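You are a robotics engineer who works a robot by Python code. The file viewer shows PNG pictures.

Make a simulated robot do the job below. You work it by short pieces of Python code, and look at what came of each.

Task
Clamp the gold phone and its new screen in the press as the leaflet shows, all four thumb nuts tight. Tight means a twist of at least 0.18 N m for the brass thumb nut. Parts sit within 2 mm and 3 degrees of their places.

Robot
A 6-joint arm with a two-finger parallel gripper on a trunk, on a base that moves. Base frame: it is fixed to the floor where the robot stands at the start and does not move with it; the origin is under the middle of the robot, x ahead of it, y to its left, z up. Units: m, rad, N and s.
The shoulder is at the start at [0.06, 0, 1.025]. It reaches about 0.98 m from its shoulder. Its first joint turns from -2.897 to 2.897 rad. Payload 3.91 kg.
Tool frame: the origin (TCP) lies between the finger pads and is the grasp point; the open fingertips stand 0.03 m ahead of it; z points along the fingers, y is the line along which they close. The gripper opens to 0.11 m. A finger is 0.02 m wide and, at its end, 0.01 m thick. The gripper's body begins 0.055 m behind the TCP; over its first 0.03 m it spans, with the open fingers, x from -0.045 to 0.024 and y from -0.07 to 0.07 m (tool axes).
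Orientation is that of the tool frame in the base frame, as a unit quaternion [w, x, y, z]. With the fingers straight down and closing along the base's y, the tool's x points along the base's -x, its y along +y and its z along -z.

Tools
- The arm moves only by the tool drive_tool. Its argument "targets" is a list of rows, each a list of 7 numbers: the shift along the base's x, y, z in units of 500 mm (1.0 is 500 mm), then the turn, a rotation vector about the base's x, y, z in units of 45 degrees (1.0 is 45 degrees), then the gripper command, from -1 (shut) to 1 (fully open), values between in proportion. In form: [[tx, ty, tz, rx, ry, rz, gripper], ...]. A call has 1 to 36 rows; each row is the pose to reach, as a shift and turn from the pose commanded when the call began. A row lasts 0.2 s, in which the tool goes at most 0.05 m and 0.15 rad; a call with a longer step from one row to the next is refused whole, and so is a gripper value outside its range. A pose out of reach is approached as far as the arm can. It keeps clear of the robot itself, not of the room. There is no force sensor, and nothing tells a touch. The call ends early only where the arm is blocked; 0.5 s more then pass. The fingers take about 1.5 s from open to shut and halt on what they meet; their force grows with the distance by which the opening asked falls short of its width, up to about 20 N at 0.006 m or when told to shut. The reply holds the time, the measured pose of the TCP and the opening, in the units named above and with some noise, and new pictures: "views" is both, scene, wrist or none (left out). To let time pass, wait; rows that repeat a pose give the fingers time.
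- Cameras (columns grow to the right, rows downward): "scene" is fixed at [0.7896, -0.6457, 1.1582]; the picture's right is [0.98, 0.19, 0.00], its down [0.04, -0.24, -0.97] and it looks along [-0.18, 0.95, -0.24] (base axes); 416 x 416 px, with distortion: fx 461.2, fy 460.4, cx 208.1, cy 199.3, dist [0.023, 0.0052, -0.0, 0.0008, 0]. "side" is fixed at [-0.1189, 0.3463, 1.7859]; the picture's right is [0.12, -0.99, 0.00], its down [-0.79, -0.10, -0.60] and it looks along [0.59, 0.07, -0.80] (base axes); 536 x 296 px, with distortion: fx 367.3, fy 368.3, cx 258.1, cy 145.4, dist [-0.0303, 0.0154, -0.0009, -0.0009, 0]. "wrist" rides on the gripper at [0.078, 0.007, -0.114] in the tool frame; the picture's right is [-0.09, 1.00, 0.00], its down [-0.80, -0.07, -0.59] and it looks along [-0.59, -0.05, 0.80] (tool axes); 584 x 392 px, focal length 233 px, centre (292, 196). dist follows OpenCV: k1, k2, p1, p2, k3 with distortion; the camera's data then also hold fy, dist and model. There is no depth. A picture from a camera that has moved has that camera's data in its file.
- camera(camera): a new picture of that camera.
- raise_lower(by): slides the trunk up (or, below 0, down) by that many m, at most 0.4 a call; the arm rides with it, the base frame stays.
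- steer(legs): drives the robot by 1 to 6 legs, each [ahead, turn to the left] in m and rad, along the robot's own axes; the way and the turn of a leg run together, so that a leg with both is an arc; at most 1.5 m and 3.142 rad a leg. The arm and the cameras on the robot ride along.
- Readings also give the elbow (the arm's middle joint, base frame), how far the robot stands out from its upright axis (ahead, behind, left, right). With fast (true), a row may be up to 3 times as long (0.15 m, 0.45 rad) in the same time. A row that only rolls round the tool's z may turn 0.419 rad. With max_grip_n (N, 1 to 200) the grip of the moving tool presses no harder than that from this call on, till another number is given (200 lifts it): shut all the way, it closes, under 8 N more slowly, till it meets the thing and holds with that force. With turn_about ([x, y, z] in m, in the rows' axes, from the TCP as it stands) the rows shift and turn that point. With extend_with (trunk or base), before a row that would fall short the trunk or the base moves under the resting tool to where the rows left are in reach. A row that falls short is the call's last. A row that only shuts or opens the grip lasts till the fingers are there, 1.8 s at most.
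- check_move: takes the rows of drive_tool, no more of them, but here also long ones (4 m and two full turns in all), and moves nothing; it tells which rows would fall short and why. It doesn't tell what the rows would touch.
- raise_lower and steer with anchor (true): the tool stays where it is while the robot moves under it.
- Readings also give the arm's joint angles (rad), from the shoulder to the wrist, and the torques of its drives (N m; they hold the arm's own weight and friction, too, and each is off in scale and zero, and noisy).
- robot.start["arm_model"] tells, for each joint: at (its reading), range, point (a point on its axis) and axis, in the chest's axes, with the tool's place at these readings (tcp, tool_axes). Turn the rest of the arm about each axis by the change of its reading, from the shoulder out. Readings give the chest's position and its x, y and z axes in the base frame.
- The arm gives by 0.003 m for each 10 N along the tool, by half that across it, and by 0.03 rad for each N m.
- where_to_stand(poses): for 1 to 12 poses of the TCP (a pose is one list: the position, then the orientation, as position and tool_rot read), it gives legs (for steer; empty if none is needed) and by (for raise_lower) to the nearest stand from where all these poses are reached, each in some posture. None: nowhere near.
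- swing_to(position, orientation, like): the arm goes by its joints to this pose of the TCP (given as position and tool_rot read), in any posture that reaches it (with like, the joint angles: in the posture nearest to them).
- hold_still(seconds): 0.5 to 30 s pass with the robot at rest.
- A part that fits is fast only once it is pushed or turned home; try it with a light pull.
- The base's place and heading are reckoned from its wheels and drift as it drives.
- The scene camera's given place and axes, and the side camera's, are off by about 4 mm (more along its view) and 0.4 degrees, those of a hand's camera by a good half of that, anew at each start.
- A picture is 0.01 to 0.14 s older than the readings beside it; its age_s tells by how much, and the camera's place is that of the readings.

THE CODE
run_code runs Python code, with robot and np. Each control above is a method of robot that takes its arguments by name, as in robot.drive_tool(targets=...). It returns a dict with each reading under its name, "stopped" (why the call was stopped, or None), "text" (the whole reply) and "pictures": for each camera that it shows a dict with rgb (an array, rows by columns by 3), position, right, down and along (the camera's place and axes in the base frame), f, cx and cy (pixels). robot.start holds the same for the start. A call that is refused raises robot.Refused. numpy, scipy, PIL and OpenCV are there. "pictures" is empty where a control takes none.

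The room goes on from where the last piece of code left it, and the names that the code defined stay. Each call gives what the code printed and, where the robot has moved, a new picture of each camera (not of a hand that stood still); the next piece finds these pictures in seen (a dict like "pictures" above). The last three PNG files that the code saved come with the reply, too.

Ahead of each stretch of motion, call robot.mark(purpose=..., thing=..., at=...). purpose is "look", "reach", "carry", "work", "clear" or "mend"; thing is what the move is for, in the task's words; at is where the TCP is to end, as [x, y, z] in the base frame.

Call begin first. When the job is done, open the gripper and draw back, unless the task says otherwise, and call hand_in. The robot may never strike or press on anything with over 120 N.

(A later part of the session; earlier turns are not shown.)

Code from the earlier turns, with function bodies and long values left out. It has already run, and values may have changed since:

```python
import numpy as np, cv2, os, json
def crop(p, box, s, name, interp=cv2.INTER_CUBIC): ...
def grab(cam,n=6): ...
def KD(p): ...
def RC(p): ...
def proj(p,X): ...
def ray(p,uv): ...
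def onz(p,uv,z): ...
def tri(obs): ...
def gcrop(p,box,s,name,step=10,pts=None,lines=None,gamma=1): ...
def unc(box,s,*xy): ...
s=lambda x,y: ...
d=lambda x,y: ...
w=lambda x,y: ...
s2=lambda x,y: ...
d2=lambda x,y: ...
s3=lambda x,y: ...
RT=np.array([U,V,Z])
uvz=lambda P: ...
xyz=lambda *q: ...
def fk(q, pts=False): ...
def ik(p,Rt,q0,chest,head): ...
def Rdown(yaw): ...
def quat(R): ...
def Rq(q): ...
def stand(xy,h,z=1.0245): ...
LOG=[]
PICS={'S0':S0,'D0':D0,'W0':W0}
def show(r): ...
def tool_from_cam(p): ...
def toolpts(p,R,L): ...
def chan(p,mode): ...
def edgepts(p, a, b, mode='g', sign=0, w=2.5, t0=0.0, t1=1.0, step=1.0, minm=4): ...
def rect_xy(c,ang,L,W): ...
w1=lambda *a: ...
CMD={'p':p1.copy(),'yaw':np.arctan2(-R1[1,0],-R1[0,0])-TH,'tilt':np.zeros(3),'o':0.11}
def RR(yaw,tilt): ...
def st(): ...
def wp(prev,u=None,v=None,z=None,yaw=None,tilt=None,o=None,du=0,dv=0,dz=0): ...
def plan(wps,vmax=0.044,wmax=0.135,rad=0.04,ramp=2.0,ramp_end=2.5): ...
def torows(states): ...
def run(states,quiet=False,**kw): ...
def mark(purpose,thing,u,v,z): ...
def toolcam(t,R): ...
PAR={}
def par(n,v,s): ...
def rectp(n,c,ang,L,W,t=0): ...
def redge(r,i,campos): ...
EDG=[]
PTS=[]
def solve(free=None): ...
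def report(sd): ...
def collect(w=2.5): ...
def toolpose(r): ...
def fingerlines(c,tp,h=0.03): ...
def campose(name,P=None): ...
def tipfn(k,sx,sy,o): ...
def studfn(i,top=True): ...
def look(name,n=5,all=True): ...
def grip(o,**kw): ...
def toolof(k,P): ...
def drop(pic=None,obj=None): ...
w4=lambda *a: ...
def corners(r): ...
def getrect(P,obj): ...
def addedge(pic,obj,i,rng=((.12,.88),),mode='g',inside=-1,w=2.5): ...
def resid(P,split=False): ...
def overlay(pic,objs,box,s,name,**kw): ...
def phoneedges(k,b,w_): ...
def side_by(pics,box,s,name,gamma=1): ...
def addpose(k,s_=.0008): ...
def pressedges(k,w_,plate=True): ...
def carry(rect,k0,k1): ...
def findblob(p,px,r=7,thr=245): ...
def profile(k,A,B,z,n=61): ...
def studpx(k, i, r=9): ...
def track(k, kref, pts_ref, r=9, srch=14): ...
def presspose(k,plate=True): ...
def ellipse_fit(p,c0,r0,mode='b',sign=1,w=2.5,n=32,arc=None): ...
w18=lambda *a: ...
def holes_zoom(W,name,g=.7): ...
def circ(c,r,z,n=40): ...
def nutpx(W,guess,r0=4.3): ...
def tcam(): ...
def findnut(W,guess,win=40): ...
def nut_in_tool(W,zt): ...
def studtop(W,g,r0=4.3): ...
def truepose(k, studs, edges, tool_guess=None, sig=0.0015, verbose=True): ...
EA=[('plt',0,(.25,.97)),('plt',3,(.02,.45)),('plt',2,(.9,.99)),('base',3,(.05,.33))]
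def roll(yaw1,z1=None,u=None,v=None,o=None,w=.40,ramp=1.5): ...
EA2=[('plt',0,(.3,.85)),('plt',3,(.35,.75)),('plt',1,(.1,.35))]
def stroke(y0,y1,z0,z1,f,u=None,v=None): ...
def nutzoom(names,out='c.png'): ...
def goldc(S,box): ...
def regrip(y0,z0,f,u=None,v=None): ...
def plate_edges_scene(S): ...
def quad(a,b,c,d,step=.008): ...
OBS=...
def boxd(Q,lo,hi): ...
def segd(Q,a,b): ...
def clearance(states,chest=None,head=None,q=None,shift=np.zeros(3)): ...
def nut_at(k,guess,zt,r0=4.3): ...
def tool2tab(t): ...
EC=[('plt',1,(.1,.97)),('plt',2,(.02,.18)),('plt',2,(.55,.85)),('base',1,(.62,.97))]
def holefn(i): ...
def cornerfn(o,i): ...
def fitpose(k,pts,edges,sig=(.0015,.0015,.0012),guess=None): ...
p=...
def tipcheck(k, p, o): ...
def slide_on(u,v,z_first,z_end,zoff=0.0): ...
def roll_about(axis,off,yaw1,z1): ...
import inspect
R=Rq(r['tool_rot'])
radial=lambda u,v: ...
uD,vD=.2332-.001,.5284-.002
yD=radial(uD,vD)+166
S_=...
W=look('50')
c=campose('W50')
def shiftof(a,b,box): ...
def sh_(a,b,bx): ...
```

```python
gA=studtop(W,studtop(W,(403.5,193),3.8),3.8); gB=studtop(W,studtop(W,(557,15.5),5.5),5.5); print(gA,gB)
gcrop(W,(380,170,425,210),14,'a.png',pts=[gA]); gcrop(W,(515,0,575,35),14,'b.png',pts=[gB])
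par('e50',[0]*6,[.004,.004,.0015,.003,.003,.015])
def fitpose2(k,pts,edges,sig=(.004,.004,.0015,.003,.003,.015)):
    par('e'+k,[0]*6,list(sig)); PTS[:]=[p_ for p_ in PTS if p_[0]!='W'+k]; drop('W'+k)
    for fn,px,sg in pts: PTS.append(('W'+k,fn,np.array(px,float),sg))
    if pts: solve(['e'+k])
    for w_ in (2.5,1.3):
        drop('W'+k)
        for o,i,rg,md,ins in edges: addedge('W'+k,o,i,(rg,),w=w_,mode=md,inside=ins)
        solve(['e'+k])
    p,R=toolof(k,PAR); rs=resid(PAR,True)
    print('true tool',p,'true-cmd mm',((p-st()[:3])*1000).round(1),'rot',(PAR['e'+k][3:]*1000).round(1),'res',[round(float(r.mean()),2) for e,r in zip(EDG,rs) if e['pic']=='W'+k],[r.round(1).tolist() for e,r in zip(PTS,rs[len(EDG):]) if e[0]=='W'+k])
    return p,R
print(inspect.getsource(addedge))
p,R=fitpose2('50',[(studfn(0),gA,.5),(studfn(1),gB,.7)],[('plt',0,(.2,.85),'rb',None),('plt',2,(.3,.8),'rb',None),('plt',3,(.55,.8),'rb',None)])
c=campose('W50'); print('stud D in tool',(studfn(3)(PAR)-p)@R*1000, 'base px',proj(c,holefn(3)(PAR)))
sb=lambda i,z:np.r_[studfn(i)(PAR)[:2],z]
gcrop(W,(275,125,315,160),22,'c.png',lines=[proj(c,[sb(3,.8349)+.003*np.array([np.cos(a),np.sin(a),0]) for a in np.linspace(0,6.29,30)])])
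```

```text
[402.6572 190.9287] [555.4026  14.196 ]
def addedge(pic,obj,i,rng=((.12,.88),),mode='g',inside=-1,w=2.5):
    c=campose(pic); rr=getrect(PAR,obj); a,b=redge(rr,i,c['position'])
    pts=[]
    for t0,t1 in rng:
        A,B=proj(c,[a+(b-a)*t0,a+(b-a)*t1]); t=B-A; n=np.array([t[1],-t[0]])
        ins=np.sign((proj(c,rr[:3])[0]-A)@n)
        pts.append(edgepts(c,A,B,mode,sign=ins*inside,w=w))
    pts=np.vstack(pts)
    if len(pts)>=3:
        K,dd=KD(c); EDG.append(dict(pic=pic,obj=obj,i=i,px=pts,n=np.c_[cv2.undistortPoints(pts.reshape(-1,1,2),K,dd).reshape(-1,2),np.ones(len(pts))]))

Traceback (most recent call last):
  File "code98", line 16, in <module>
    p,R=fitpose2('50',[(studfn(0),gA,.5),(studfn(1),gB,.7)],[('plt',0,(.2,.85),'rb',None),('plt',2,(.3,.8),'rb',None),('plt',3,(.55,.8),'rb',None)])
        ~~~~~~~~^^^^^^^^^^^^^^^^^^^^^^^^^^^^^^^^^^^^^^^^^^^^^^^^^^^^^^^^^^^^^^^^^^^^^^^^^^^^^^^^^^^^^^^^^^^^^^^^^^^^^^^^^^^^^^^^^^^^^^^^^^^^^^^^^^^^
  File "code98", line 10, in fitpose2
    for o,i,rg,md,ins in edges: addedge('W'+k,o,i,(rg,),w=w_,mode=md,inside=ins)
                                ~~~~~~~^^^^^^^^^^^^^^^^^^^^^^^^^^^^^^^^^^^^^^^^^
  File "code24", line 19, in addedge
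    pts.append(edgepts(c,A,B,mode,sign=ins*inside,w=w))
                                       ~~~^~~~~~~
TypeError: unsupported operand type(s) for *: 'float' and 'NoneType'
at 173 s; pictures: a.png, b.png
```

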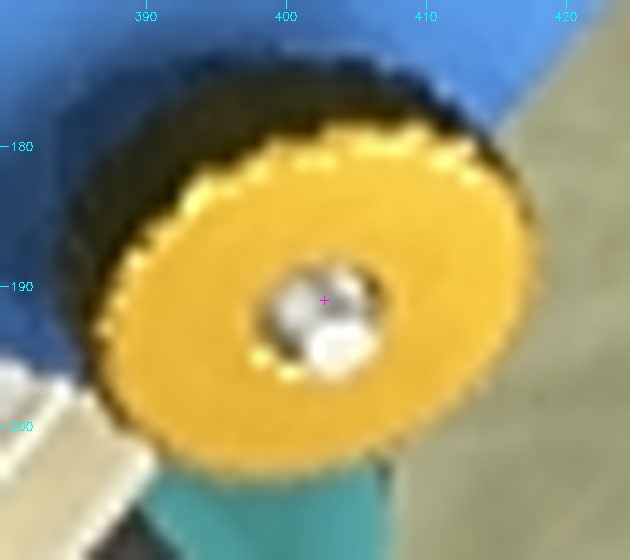

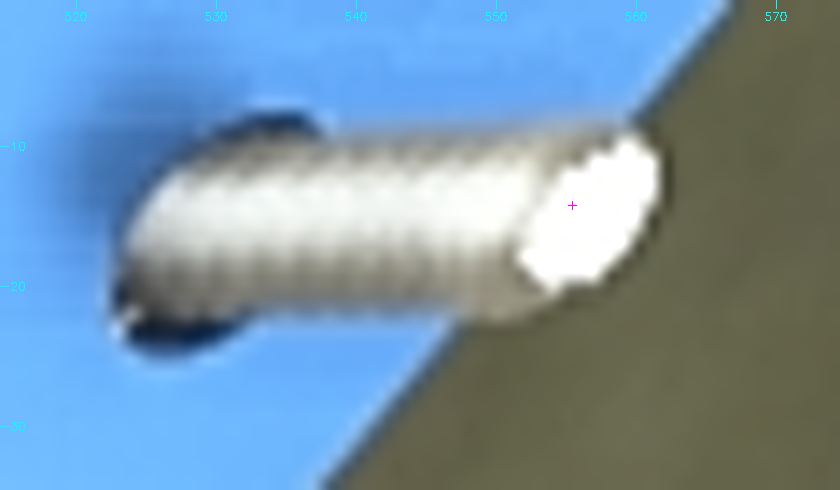

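```python
gA=(403.8,194.2); gB=(556.6,15.0)
p,R=fitpose2('50',[(studfn(0),gA,.5),(studfn(1),gB,.7)],[('plt',0,(.25,.8),'rb',-1),('plt',2,(.3,.8),'rb',-1),('plt',3,(.55,.8),'rb',-1)])
c=campose('W50'); print('stud D in tool',(studfn(3)(PAR)-p)@R*1000, 'base px',proj(c,holefn(3)(PAR)))
sb=lambda i,z:np.r_[studfn(i)(PAR)[:2],z]
ring=lambda c,P_,r_:proj(c,[P_+r_*np.array([np.cos(a),np.sin(a),0]) for a in np.linspace(0,6.29,30)])
gcrop(W,(275,125,315,160),22,'c.png',lines=[ring(c,sb(3,.8349),.003)])
gcrop(W,(240,0,584,230),3,'a.png',step=50,pts=[p_ for e in EDG if e['pic']=='W50' for p_ in e['px'][::6]])
```

```text
true tool [0.2306 0.5295 0.888 ] true-cmd mm [-1.6  3.1 -0.5] rot [0.9 0.8 4.8] res [0.08, 0.04, -0.07] [[-0.0, -0.0], [0.6, -0.4]]
stud D in tool [ 1.763   1.9428 36.9549] base px [[294.3289 144.6319]]
at 173 s; pictures: c.png, a.png
```

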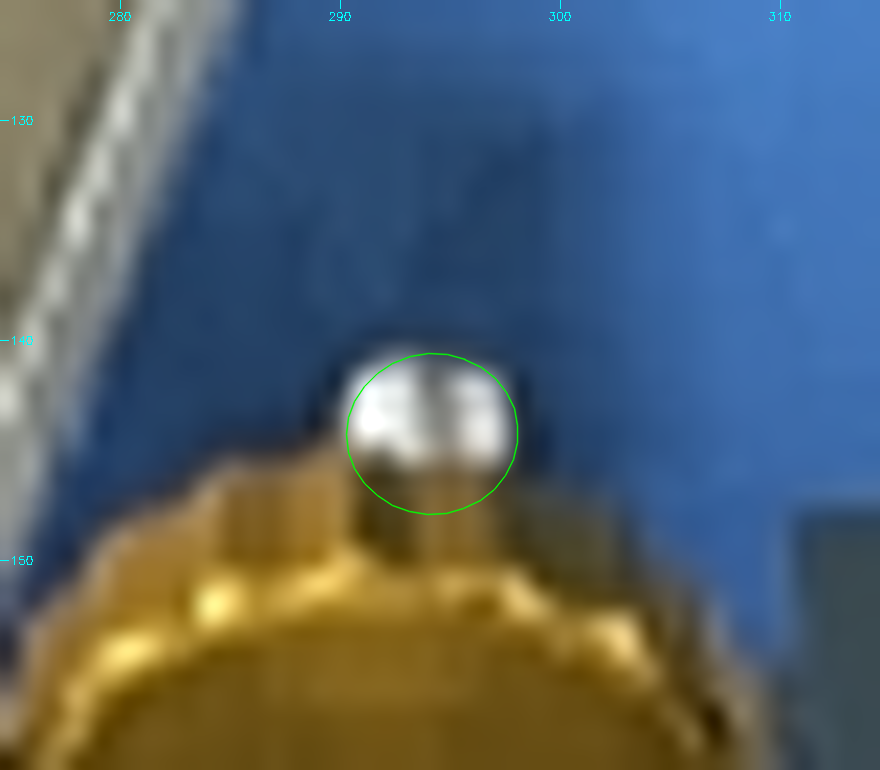

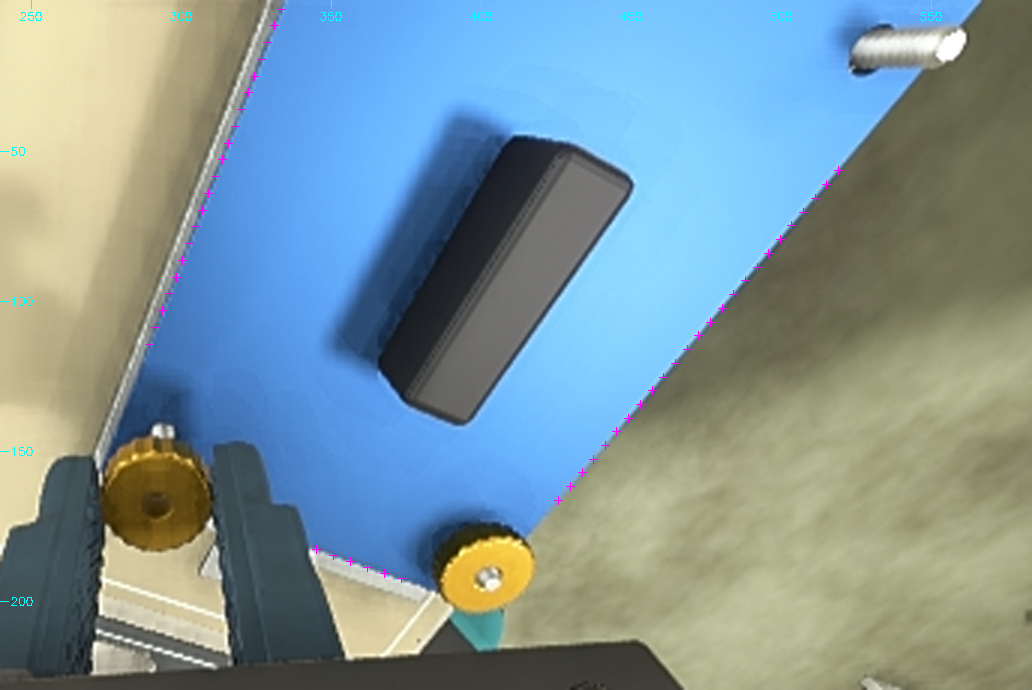

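```python
ED=[('plt',0,(.25,.8),'rb',-1),('plt',2,(.3,.8),'rb',-1),('plt',3,(.55,.8),'rb',-1)]
d_=tool2tab([.0013,.0019,0]); print(d_)
a=wp(st(),du=d_[0]*.85,dv=d_[1])
r=run([wp(a,z=.8875),wp(a,z=.8855),wp(a,z=.885)]); W=look('51',all=False)
PAR['e51']=PAR['e50'].copy(); c=campose('W51'); print([proj(c,studfn(i)(PAR))[0] for i in (0,1)])
gcrop(W,(380,170,430,215),14,'a.png',step=5); gcrop(W,(525,0,584,35),14,'b.png',step=5); gcrop(W,(265,125,320,190),12,'c.png',step=5)
```

```text
[ 0.002  -0.0011  0.    ]
t 174.2 pos [0.5185, 0.2488, 0.8846] uvz [0.2336 0.5255 0.8846] open 0.025 stopped None
  yaw(table) 206.62 z-axis(uv) [ 0.0033 -0.005 ] q [0.429, 0.67, 0.0, 1.651, -0.005, 0.822, -2.896] tau [0.18, -32.38, 0.12, -9.47, 0.02, -0.08, 0.05]
  cmd [0.2339 0.5253 0.885 ] 206.56
cam-tool - reported mm [-0.8 -0.1  1.1] rot mrad [ 0.9  1.  -0.5] reported - cmd mm [-0.3  0.2 -0.4]
[array([402.865 , 199.6789]), array([555.5245,  23.5011])]
at 174 s; pictures: scene, wrist, side, a.png, b.png, c.png
```

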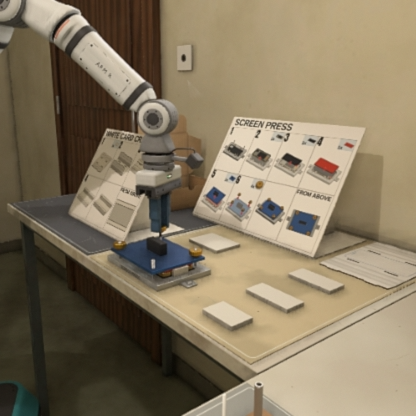

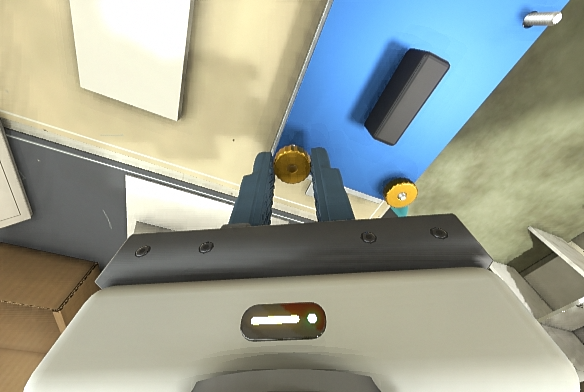

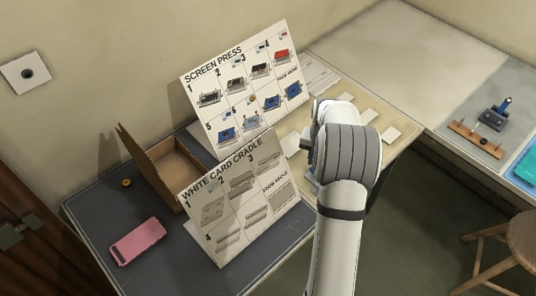

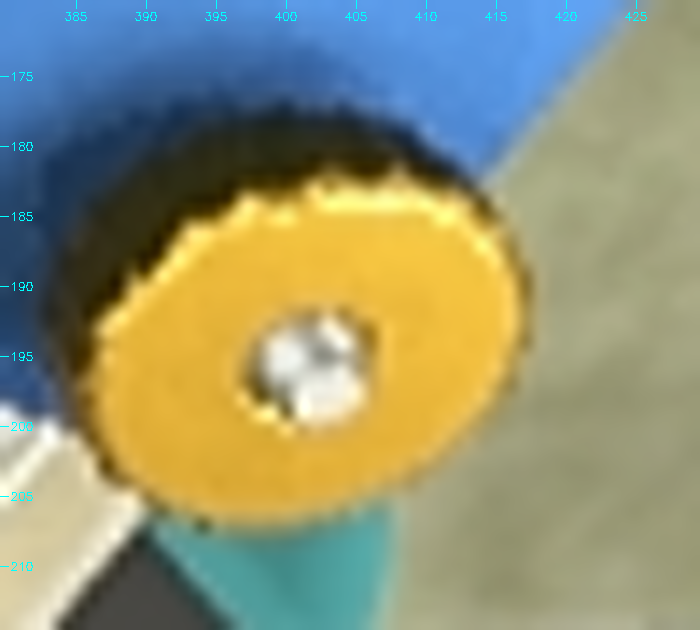

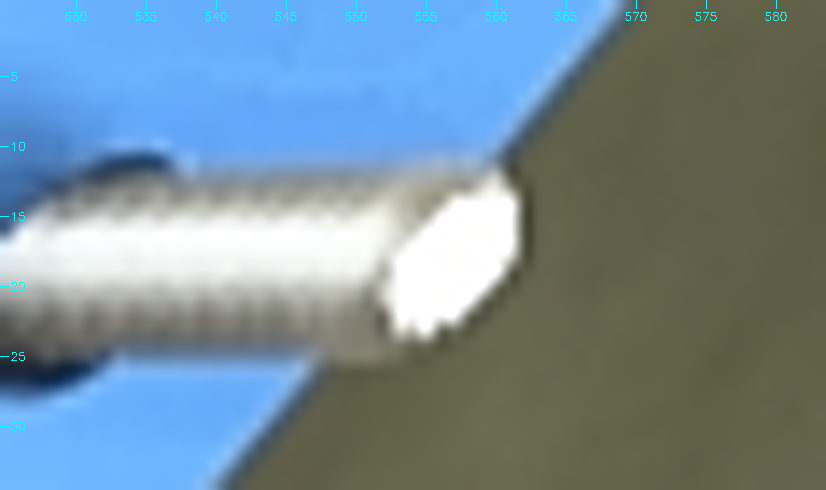

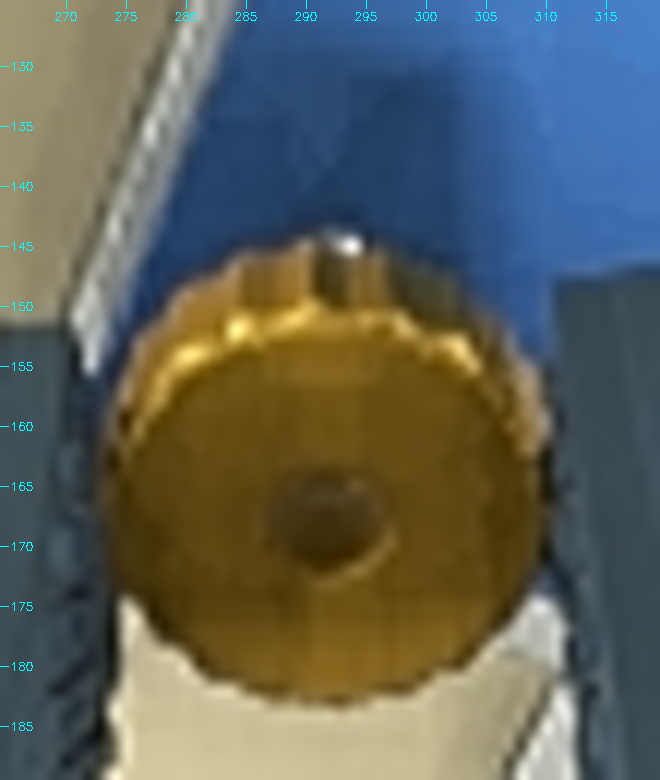

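```python
p,R=fitpose2('51',[(studfn(0),(402.9,197.7),.5),(studfn(1),(556.8,18.0),.7)],ED)
sD=(studfn(3)(PAR)-p)@R; print('stud D in tool',sD*1000)
keep=dict(CMD); S_=roll(yD-332,z1=.8685); S_=[wp(s_,z=.868) for s_ in S_]; qs=clearance(S_,shift=st()[:3]*[1,1,0]-p*[1,1,0])
```

```text
true tool [0.2327 0.5287 0.8852] true-cmd mm [-1.2  3.5  0.2] rot [1.2 0.9 2.6] res [0.08, 0.04, -0.07] [[0.0, 0.0], [0.6, -0.3]]
stud D in tool [ 0.2767  0.3357 34.1014]
cradle/camera 11mm@10  handle/fingers 24mm@0  cradle/body 24mm@15  cradle/motor 49mm@3  cradle/fingers 63mm@4  handle/body 64mm@0
  q min [ 0.4307  0.6974  0.      1.6569  0.      0.7871 -2.7675  0.    ] 
  q max [0.4308 0.6974 0.     1.657  0.     0.7872 2.8938 0.    ]
at 174 s; pictures: none, as the robot has not moved
```

```python
c=campose('W50'); print('leaflet corner',onz(c,(33,213),.806))
c45=campose('W45'); print('corner from W45',onz(c45,(231,51),.806))
cS=campose('S46'); cD=campose('D45')
print('top right',tri([(cS,(168.8,138.2)),(cD,(273.2,125.8))]))
print('bottom right',tri([(cS,(122,241.5)),(cD,(300.8,198.5))]))
p50,R50=toolof('50',PAR); cS=campose('S50')
bx=np.array([[x,y,z] for x in (0.06,.1) for y in(-.015,.028) for z in(-.155,-.11)])
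gcrop(PICS['S50'],(130,125,215,200),10,'a.png',pts=proj(cS,p50+bx@R50.T))
# outline of the camera in the plane of the tool's x and z
def on_plane(c,uv,p0,n):
    v=ray(c,uv); o=np.array(c['position']); return o+v*(((p0-o)@n)/(v@n))[:,None]
print(((on_plane(cS,[(203,158),(197,167),(186,160),(193,150)],p50+R50@[0,.007,0],R50[:,1])-p50)@R50*1000).round(0))
```

```text
leaflet corner [[0.0403 0.7598 0.806 ]]
corner from W45 [[0.1333 0.4886 0.806 ]]
top right (array([0.1377, 0.6213, 1.0329]), [array([-0.3,  0.2]), array([-0.1, -0.3])])
bottom right (array([0.1364, 0.4914, 0.8108]), [array([-0.1,  0. ]), array([-0., -0.])])
[[ 104.    7. -128.]
 [  91.    7. -110.]
 [  68.    7. -122.]
 [  83.    7. -143.]]
at 174 s; pictures: a.png
```

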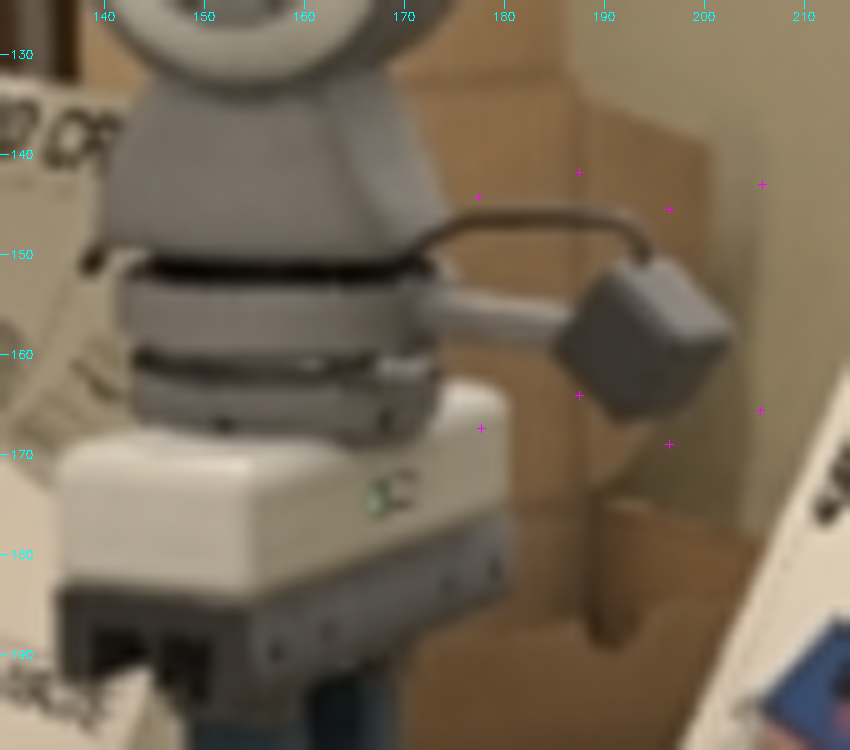

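```python
uD,vD=st()[:2]+tool2tab([0,.0003,0])[:2]
a=wp(st(),u=uD,v=vD)
r=run([wp(a,z=.884),wp(a,z=.8815),wp(a,z=.878)])
if r['position'][2]-.878<.0026: r=run(plan([dict(z=.8695)],vmax=.004,ramp=1,ramp_end=1.5))
W=look('52'); print(plate_edges_scene(PICS['S52'])); gcrop(W,(265,135,320,195),12,'c.png',step=5)
gcrop(PICS['S52'],(100,215,230,300),8,'b.png')
```

```text
t 175.1 pos [0.5177, 0.2476, 0.8773] uvz [0.2338 0.5241 0.8773] open 0.025 stopped None
  yaw(table) 206.62 z-axis(uv) [ 0.0016 -0.0061] q [0.431, 0.682, 0.0, 1.651, -0.005, 0.81, -2.897] tau [0.68, -31.97, 0.16, -9.38, 0.06, -0.16, -0.01]
  cmd [0.234 0.525 0.878] 206.56
t 176.1 pos [0.5178, 0.2477, 0.8722] uvz [0.2338 0.5242 0.8722] open 0.025 stopped None
  yaw(table) 206.62 z-axis(uv) [ 0.0022 -0.0033] q [0.431, 0.691, 0.0, 1.655, -0.005, 0.798, -2.897] tau [0.44, -25.42, 0.16, -6.79, 0.09, -0.21, 0.01]
  cmd [0.234  0.525  0.8695] 206.56
cam-tool - reported mm [-1.4  1.   0.8] rot mrad [-0.1 -0.7  0.7] reported - cmd mm [-0.3 -0.8  2.7]
{'back': [241.6, 250.41], 'right': [270.82, 260.07], 'front': [260.07, 270.82]}
at 176 s; pictures: scene, wrist, side, c.png, b.png
```

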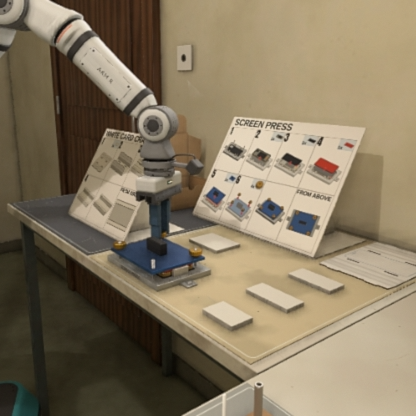

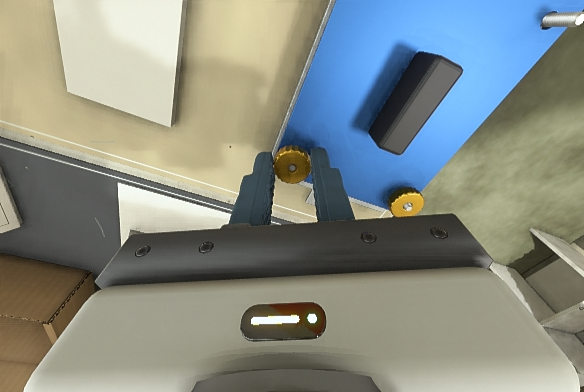

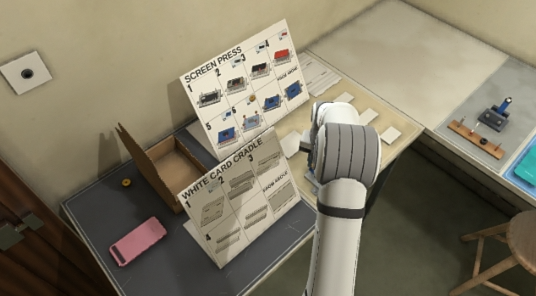

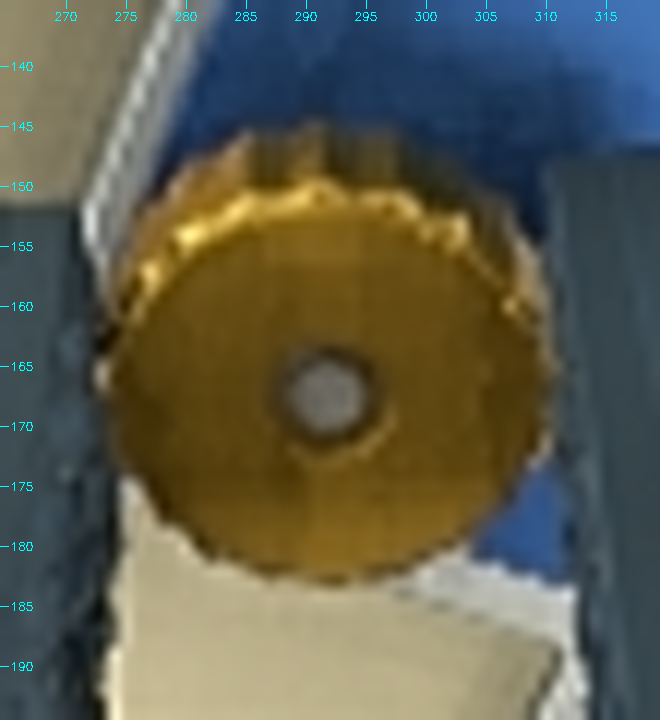

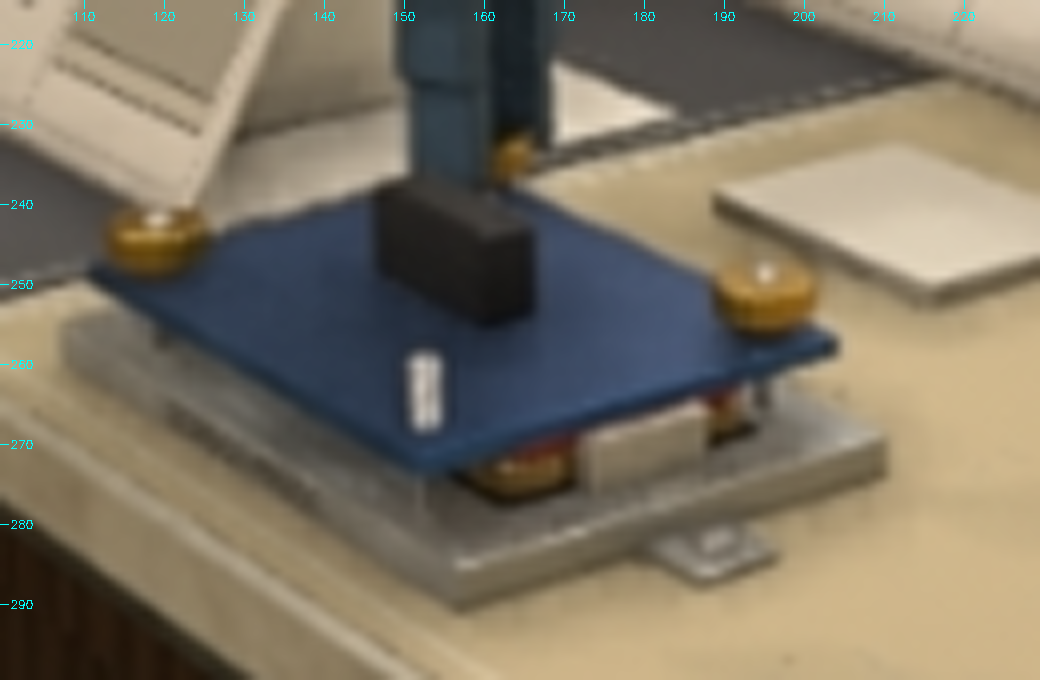

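```python
yD0=radial(uD,vD)+166.3; yD1=yD0-332.6; print(yD0,yD1)
mark('work','thumb nut',uD,vD,.867)
r=run(roll(yD1,z1=.8690)); look('53',all=False)
r=stroke(yD0,yD1,.8695,.8685,12); look('54',all=False)
r=stroke(yD0,yD1,.8686,.8676,12); W=look('55'); print(plate_edges_scene(PICS['S55']))
side_by([PICS['W53'],PICS['W54'],PICS['W55']],(268,140,316,190),9,'a.png')
gcrop(PICS['S55'],(100,215,230,300),8,'b.png')
```

```text
206.63935548700607 -125.96064451299395
t 179.9 pos [0.5182, 0.2489, 0.8715] uvz [0.2333 0.5254 0.8715] open 0.025 stopped None
  yaw(table) -125.71 z-axis(uv) [-0.0001  0.0028] q [0.431, 0.691, 0.0, 1.658, 0.0, 0.792, 2.897] tau [0.5, -28.22, 0.14, -7.47, 0.11, -0.19, 0.02]
  cmd [0.234 0.525 0.869] -125.96
cam-tool - reported mm [ 0.9 -1.1  1.3] rot mrad [-3.5 -3.5  1. ] reported - cmd mm [-0.7  0.4  2.5]
t 189.2 pos [0.5173, 0.2483, 0.8683] uvz [0.233  0.5244 0.8683] open 0.025 stopped None
  yaw(table) -125.93 z-axis(uv) [ 0.0001 -0.0028] q [0.431, 0.695, 0.0, 1.658, -0.002, 0.789, 2.904] tau [0.22, -36.81, 0.23, -11.23, 0.13, -0.12, 0.0]
  cmd [0.234  0.525  0.8685] -125.96
cam-tool - reported mm [ 1.1 -0.3  1. ] rot mrad [ 2.3 -1.7  1.6] reported - cmd mm [-1.  -0.7 -0.2]
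t 198.4 pos [0.517, 0.2482, 0.8688] uvz [0.2329 0.5241 0.8688] open 0.025 stopped None
  yaw(table) -125.93 z-axis(uv) [ 0.0016 -0.0042] q [0.431, 0.695, 0.0, 1.658, -0.003, 0.791, 2.906] tau [0.39, -29.31, 0.18, -8.59, 0.18, -0.06, -0.03]
  cmd [0.234  0.525  0.8676] -125.96
cam-tool - reported mm [ 1.1 -0.2  1.1] rot mrad [ 2.5 -0.7  0.7] reported - cmd mm [-1.2 -0.9  1.2]
{'back': [241.54, 250.5], 'right': [270.74, 260.07], 'front': [260.05, 270.87]}
at 198 s; pictures: scene, wrist, side, a.png, b.png
```

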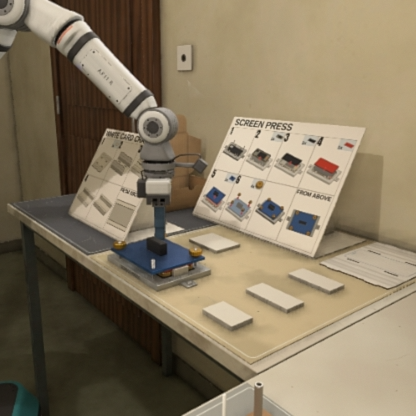

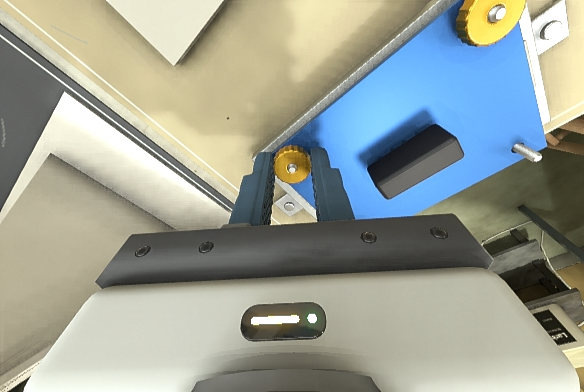

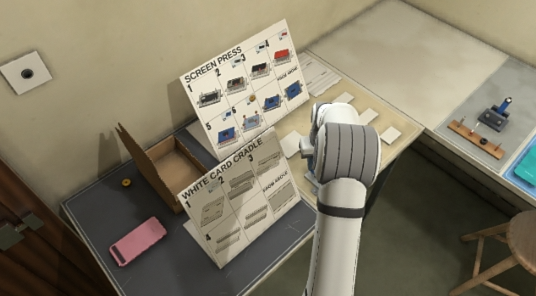

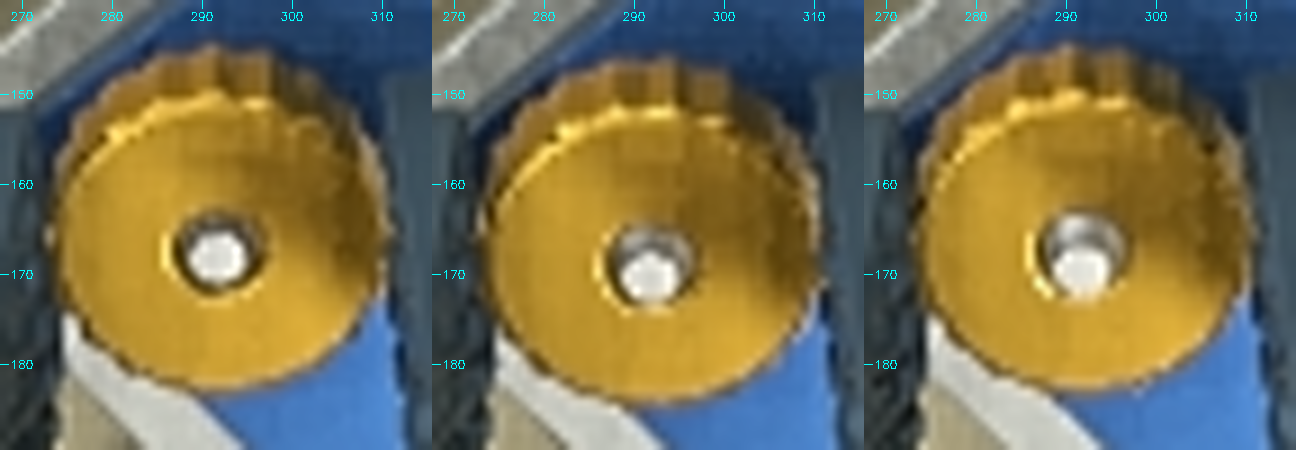

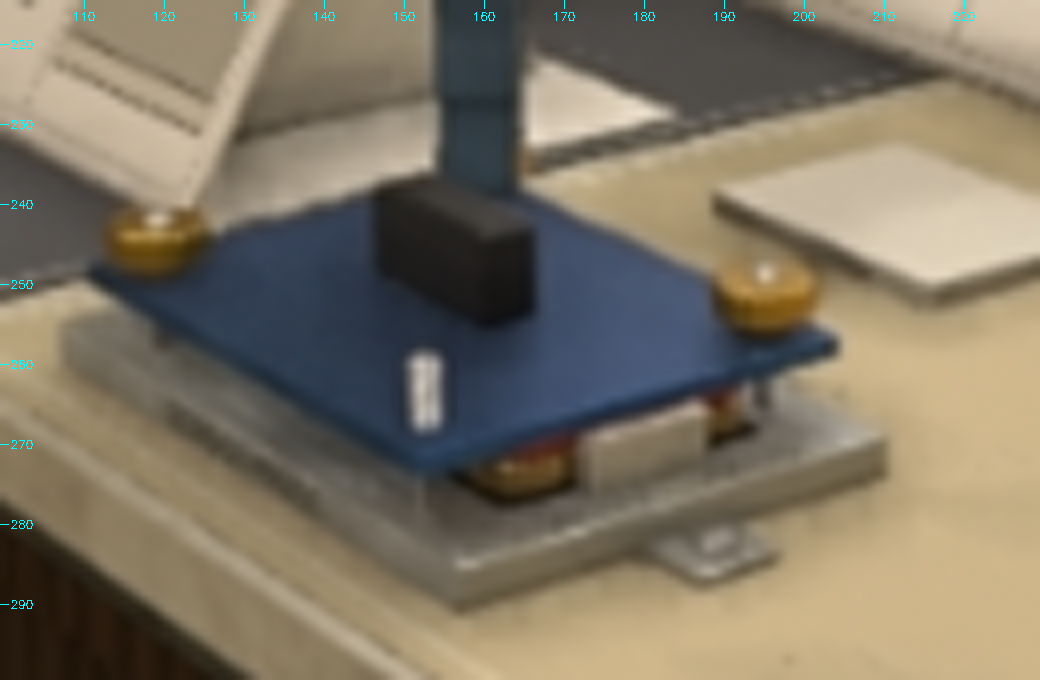

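```python
r=stroke(yD0,yD1,.8677,.8668,8); W=look('56'); print(plate_edges_scene(PICS['S56']))
side_by([PICS['W55'],PICS['W56'],PICS['W44']],(268,140,316,190),9,'a.png')
gcrop(PICS['S56'],(100,215,230,300),8,'b.png')
side_by([PICS['W55'],PICS['W56']],(440,0,584,180),4,'c.png')
```

```text
t 208.0 pos [0.5189, 0.2486, 0.8668] uvz [0.234  0.5256 0.8668] open 0.025 stopped None
  yaw(table) -125.93 z-axis(uv) [-0.0028 -0.0001] q [0.433, 0.698, 0.0, 1.656, 0.002, 0.789, 2.899] tau [0.2, -33.95, 0.14, -10.36, 0.09, -0.14, -0.02]
  cmd [0.234  0.525  0.8668] -125.96
cam-tool - reported mm [0.1 0.2 1.3] rot mrad [-0.8 -2.8  2. ] reported - cmd mm [-0.   0.6  0. ]
{'back': [241.56, 250.48], 'right': [270.84, 260.06], 'front': [260.18, 270.8]}
at 208 s; pictures: scene, wrist, side, a.png, b.png, c.png
```

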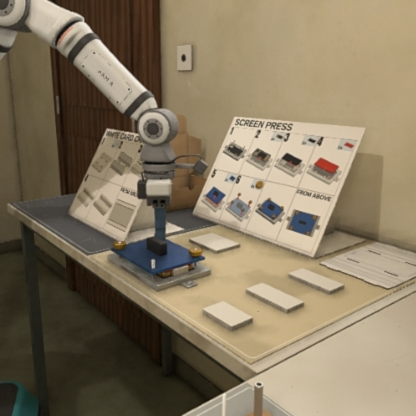

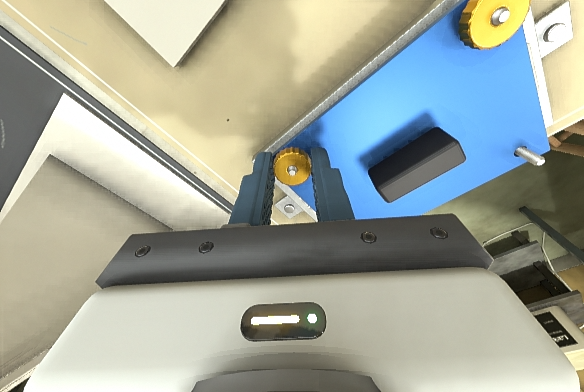

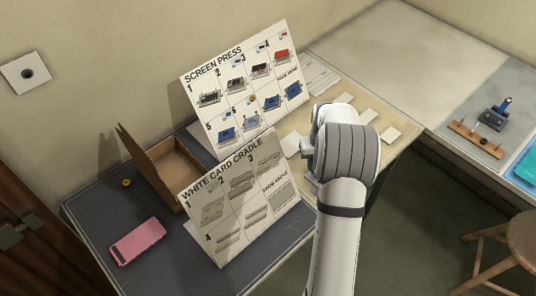

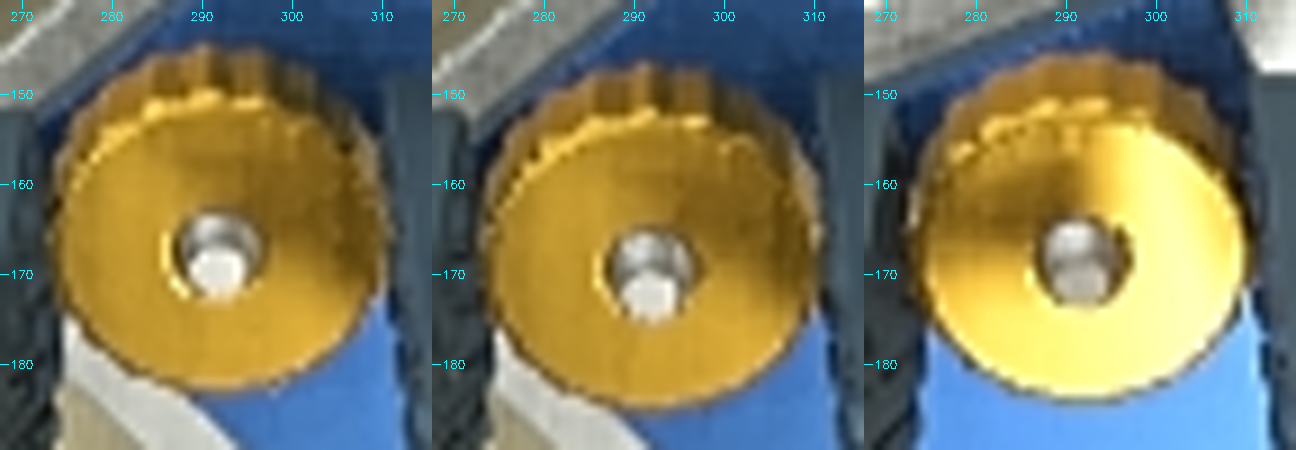

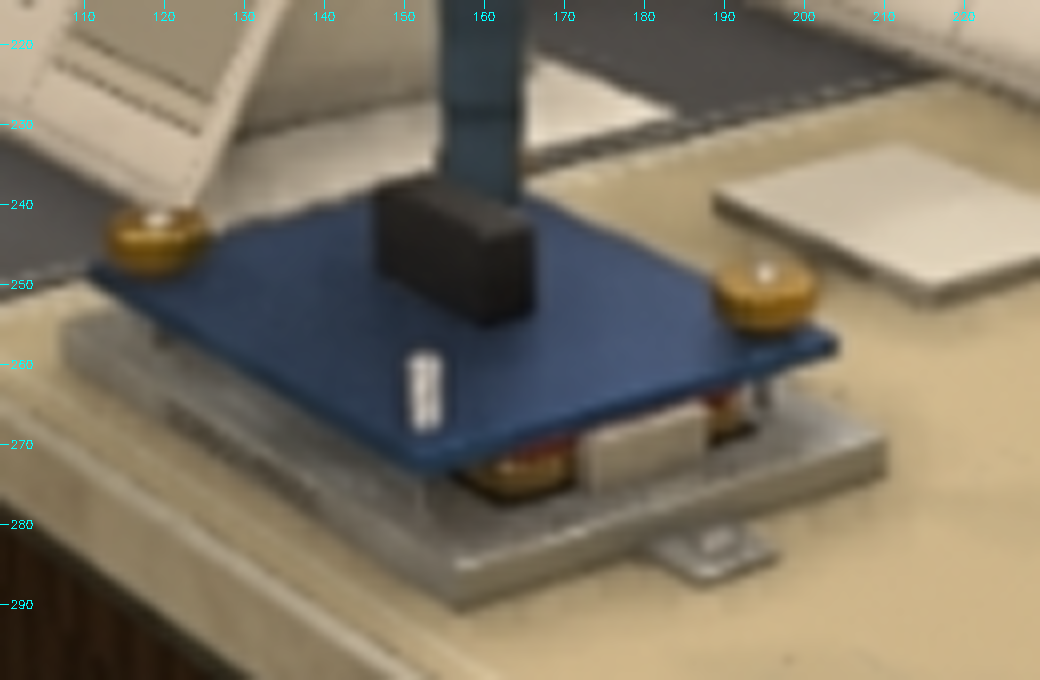

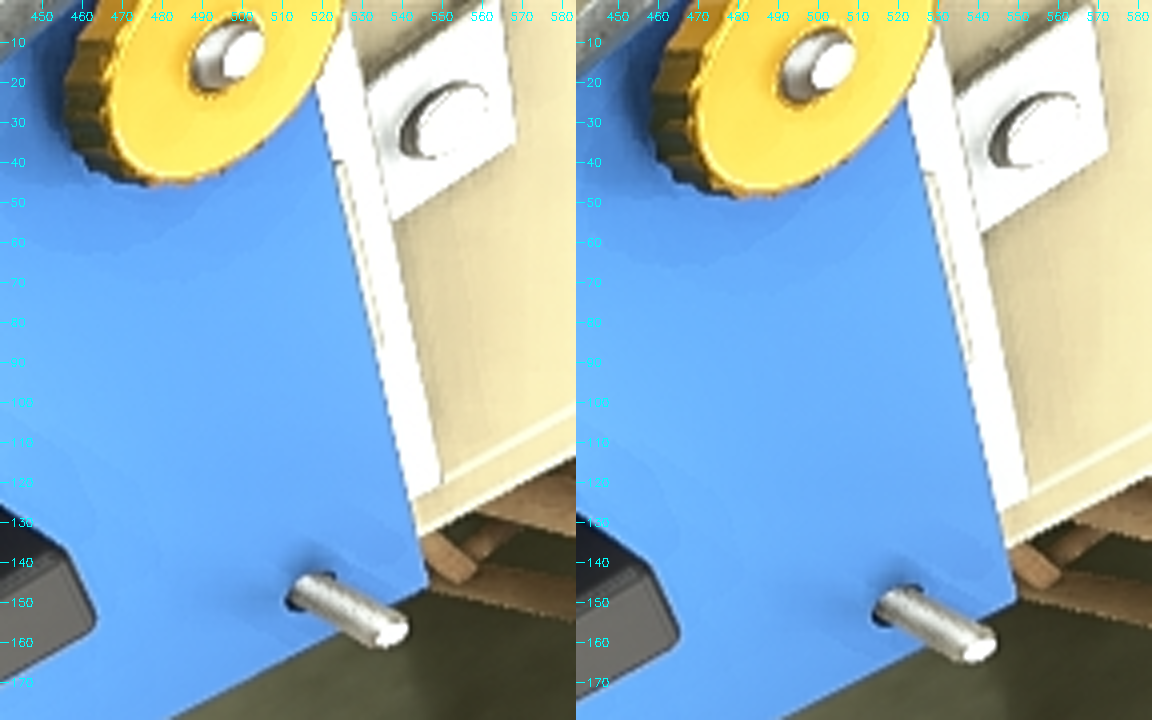

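```python
tc=tcam(); print('body corners (tool mm)',(onz(tc,[(131,234.5),(457,214)],-.055)*1000).round(1))
cS=campose('S46'); cD=campose('D45')
print('socket',tri([(cS,(184,57.5)),(cD,(27,73.5))]))
OBS2={k:v+(np.array([-.002,-.005,0]) if k in('lid','box','wall') else np.array([-.0005,-.003,0])) for k,v in OBS.items()}
OBS_old=OBS; OBS=OBS2
keep=dict(CMD); CMD['o']=.036
S_=plan([dict(z=.93,o=.040),dict(u=.19,v=.45,z=.965,yaw=-105,o=.042),dict(u=-.12,v=.45,z=.97,yaw=-35),dict(u=-.248,v=.49,z=.96,yaw=-6),dict(u=-.246,v=.66,z=.915,yaw=0),dict(u=-.232,v=.868,z=.872,tilt=(2,0))],rad=.04)
CMD.update(keep); S_=[wp(st(),o=.036)]+S_
qs=clearance(S_); print(len(S_)); print(robot.check_move(targets=torows(S_[:36]))['text'])
print('tool z axis',(RT@RR(S_[-1][3],xyz(S_[-1][4:7])))[:,2])
f_=wp(S_[-1],u=-.2215,v=.887-.0007,z=.8358,o=.038); clearance([f_],q=qs[-1][:7]);
```

```text
body corners (tool mm) [[ 20.2 -57.  -55. ]
 [ 19.8  57.8 -55. ]]
socket (array([-0.2769,  0.9741,  1.2369]), [array([-0.1,  0.1]), array([-0. , -0.2])])
handle/fingers 17mm@1  lid/wrist 19mm@28  lid/motor 21mm@28  cradle/body 26mm@0  lid/flange 27mm@28  wall/body 27mm@28
  q min [-0.5463 -0.0005  0.      1.0118 -0.0016  0.7075  1.6111  0.    ] 
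  q max [0.4688 1.0123 0.     2.4182 0.     1.0825 2.9025 0.    ]
29
every row is in reach
tool z axis [-0.      0.0349 -0.9994]
lid/wrist 8mm@0  wall/body 9mm@0  lid/motor 10mm@0  lid/forearm 14mm@0  lid/flange 16mm@0  lid/body 31mm@0
  q min [-0.4599  1.118   0.      0.8984 -0.001   1.0902  1.5954  0.    ] 
  q max [-0.4599  1.118   0.      0.8984 -0.001   1.0902  1.5954  0.    ]
at 208 s; pictures: scene, wrist, side
```

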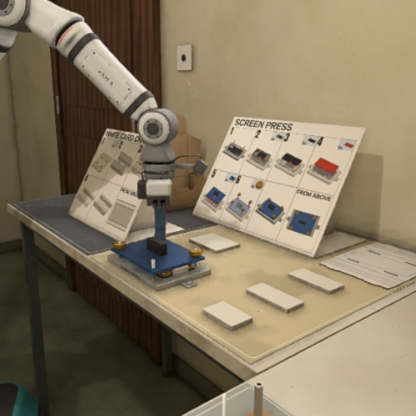

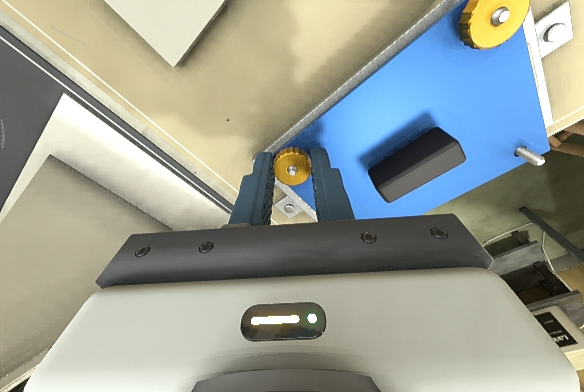

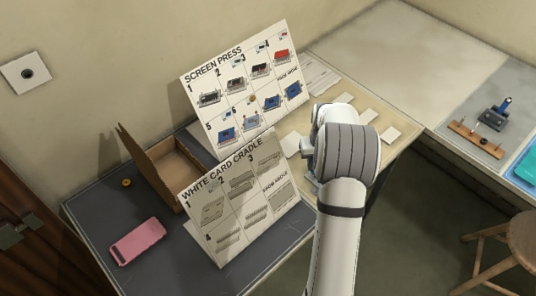

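```python
keep=dict(CMD); CMD['o']=.036
S_=plan([dict(z=.93,o=.040),dict(u=.19,v=.45,z=.965,yaw=-105,o=.042),dict(u=-.12,v=.45,z=.97,yaw=-35),dict(u=-.248,v=.49,z=.96,yaw=-6),dict(u=-.246,v=.66,z=.915,yaw=0),dict(u=-.231,v=.876,z=.866)],rad=.04)
CMD.update(keep); S_=[wp(st(),o=.036)]+S_
qs=clearance(S_)
mark('reach','thumb nut',-.2215,.887,.8352)
r=run(S_,max_grip_n=15); W=look('57'); print(r['text'])
g=proj(campose('W57'),[-.22,.887,.816])[0]; print(g)
t=nut_at('57',g,st()[2]-.816,r0=3.6); print(tool2tab(t)+st()[:3])
gcrop(W,(0,0,584,392),2,'a.png',step=50,gamma=.7)
gcrop(PICS['D57'],(60,80,260,280),5,'b.png',gamma=.7)
print(plate_edges_scene(PICS['S57'])); gcrop(PICS['S57'],(100,90,230,300),5,'c.png')
```

```text
wall/body 17mm@28  handle/fingers 17mm@1  lid/wrist 18mm@28  lid/motor 20mm@28  lid/forearm 25mm@28  lid/flange 25mm@28
  q min [-0.5498 -0.001   0.      0.9101  0.      0.7069  1.6082  0.    ] 
  q max [0.4685 1.0705 0.     2.4177 0.     1.1609 2.9025 0.    ]
t 214.7 pos [0.3923, 0.8154, 0.8677] uvz [-0.2297  0.8752  0.8677] open 0.0418 stopped None
  yaw(table) 0.16 z-axis(uv) [ 0.0007 -0.0019] q [-0.473, 1.066, 0.0, 0.913, -0.003, 1.162, 1.607] tau [0.39, -41.67, 0.14, -11.0, 0.03, -0.07, 0.04]
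  cmd [-0.231  0.876  0.866] 0.0
cam-tool - reported mm [-0.6  0.8  0.9] rot mrad [ 1.5 -1.1 -0.2] reported - cmd mm [ 1.3 -0.8  1.7]
clock: 214.7
position: [0.3923, 0.8154, 0.8677]
tool_rot: [0.0, 0.344, 0.939, -0.001]
opening: 0.0418
joint angles: [-0.473, 1.066, 0.0, 0.913, -0.003, 1.162, 1.607]
joint torques: [0.39, -41.67, 0.14, -11.0, 0.03, -0.07, 0.04]
elbow: [0.1722, 0.5391, 1.1849]
joints allow a turn about the tool's z of: [1.396, -4.538]
trunk travel left (down, up): [-0.45, 0.16]
robot x, y, heading: [-0.109, 0.2244, 0.429]
stands out: [0.765, 0.26, 0.428, 0.263]
chest position: [-0.1106, 0.2239, 1.0248]
chest axes: [[0.909, 0.4169, -0.0004], [-0.4169, 0.909, -0.0001], [0.0003, 0.0003, 1.0]]
[307.9451 157.4856]
hole px [308.02 157.74] tool mm [-9.08 11.85 50.  ] rim fit [-9.47 11.65 11.98]
[-0.2219  0.8878  0.816 ]
{'back': [241.58, 250.57], 'right': [270.74, 260.1], 'front': [259.84, 270.52]}
at 215 s; pictures: scene, wrist, side, a.png, b.png, c.png
```

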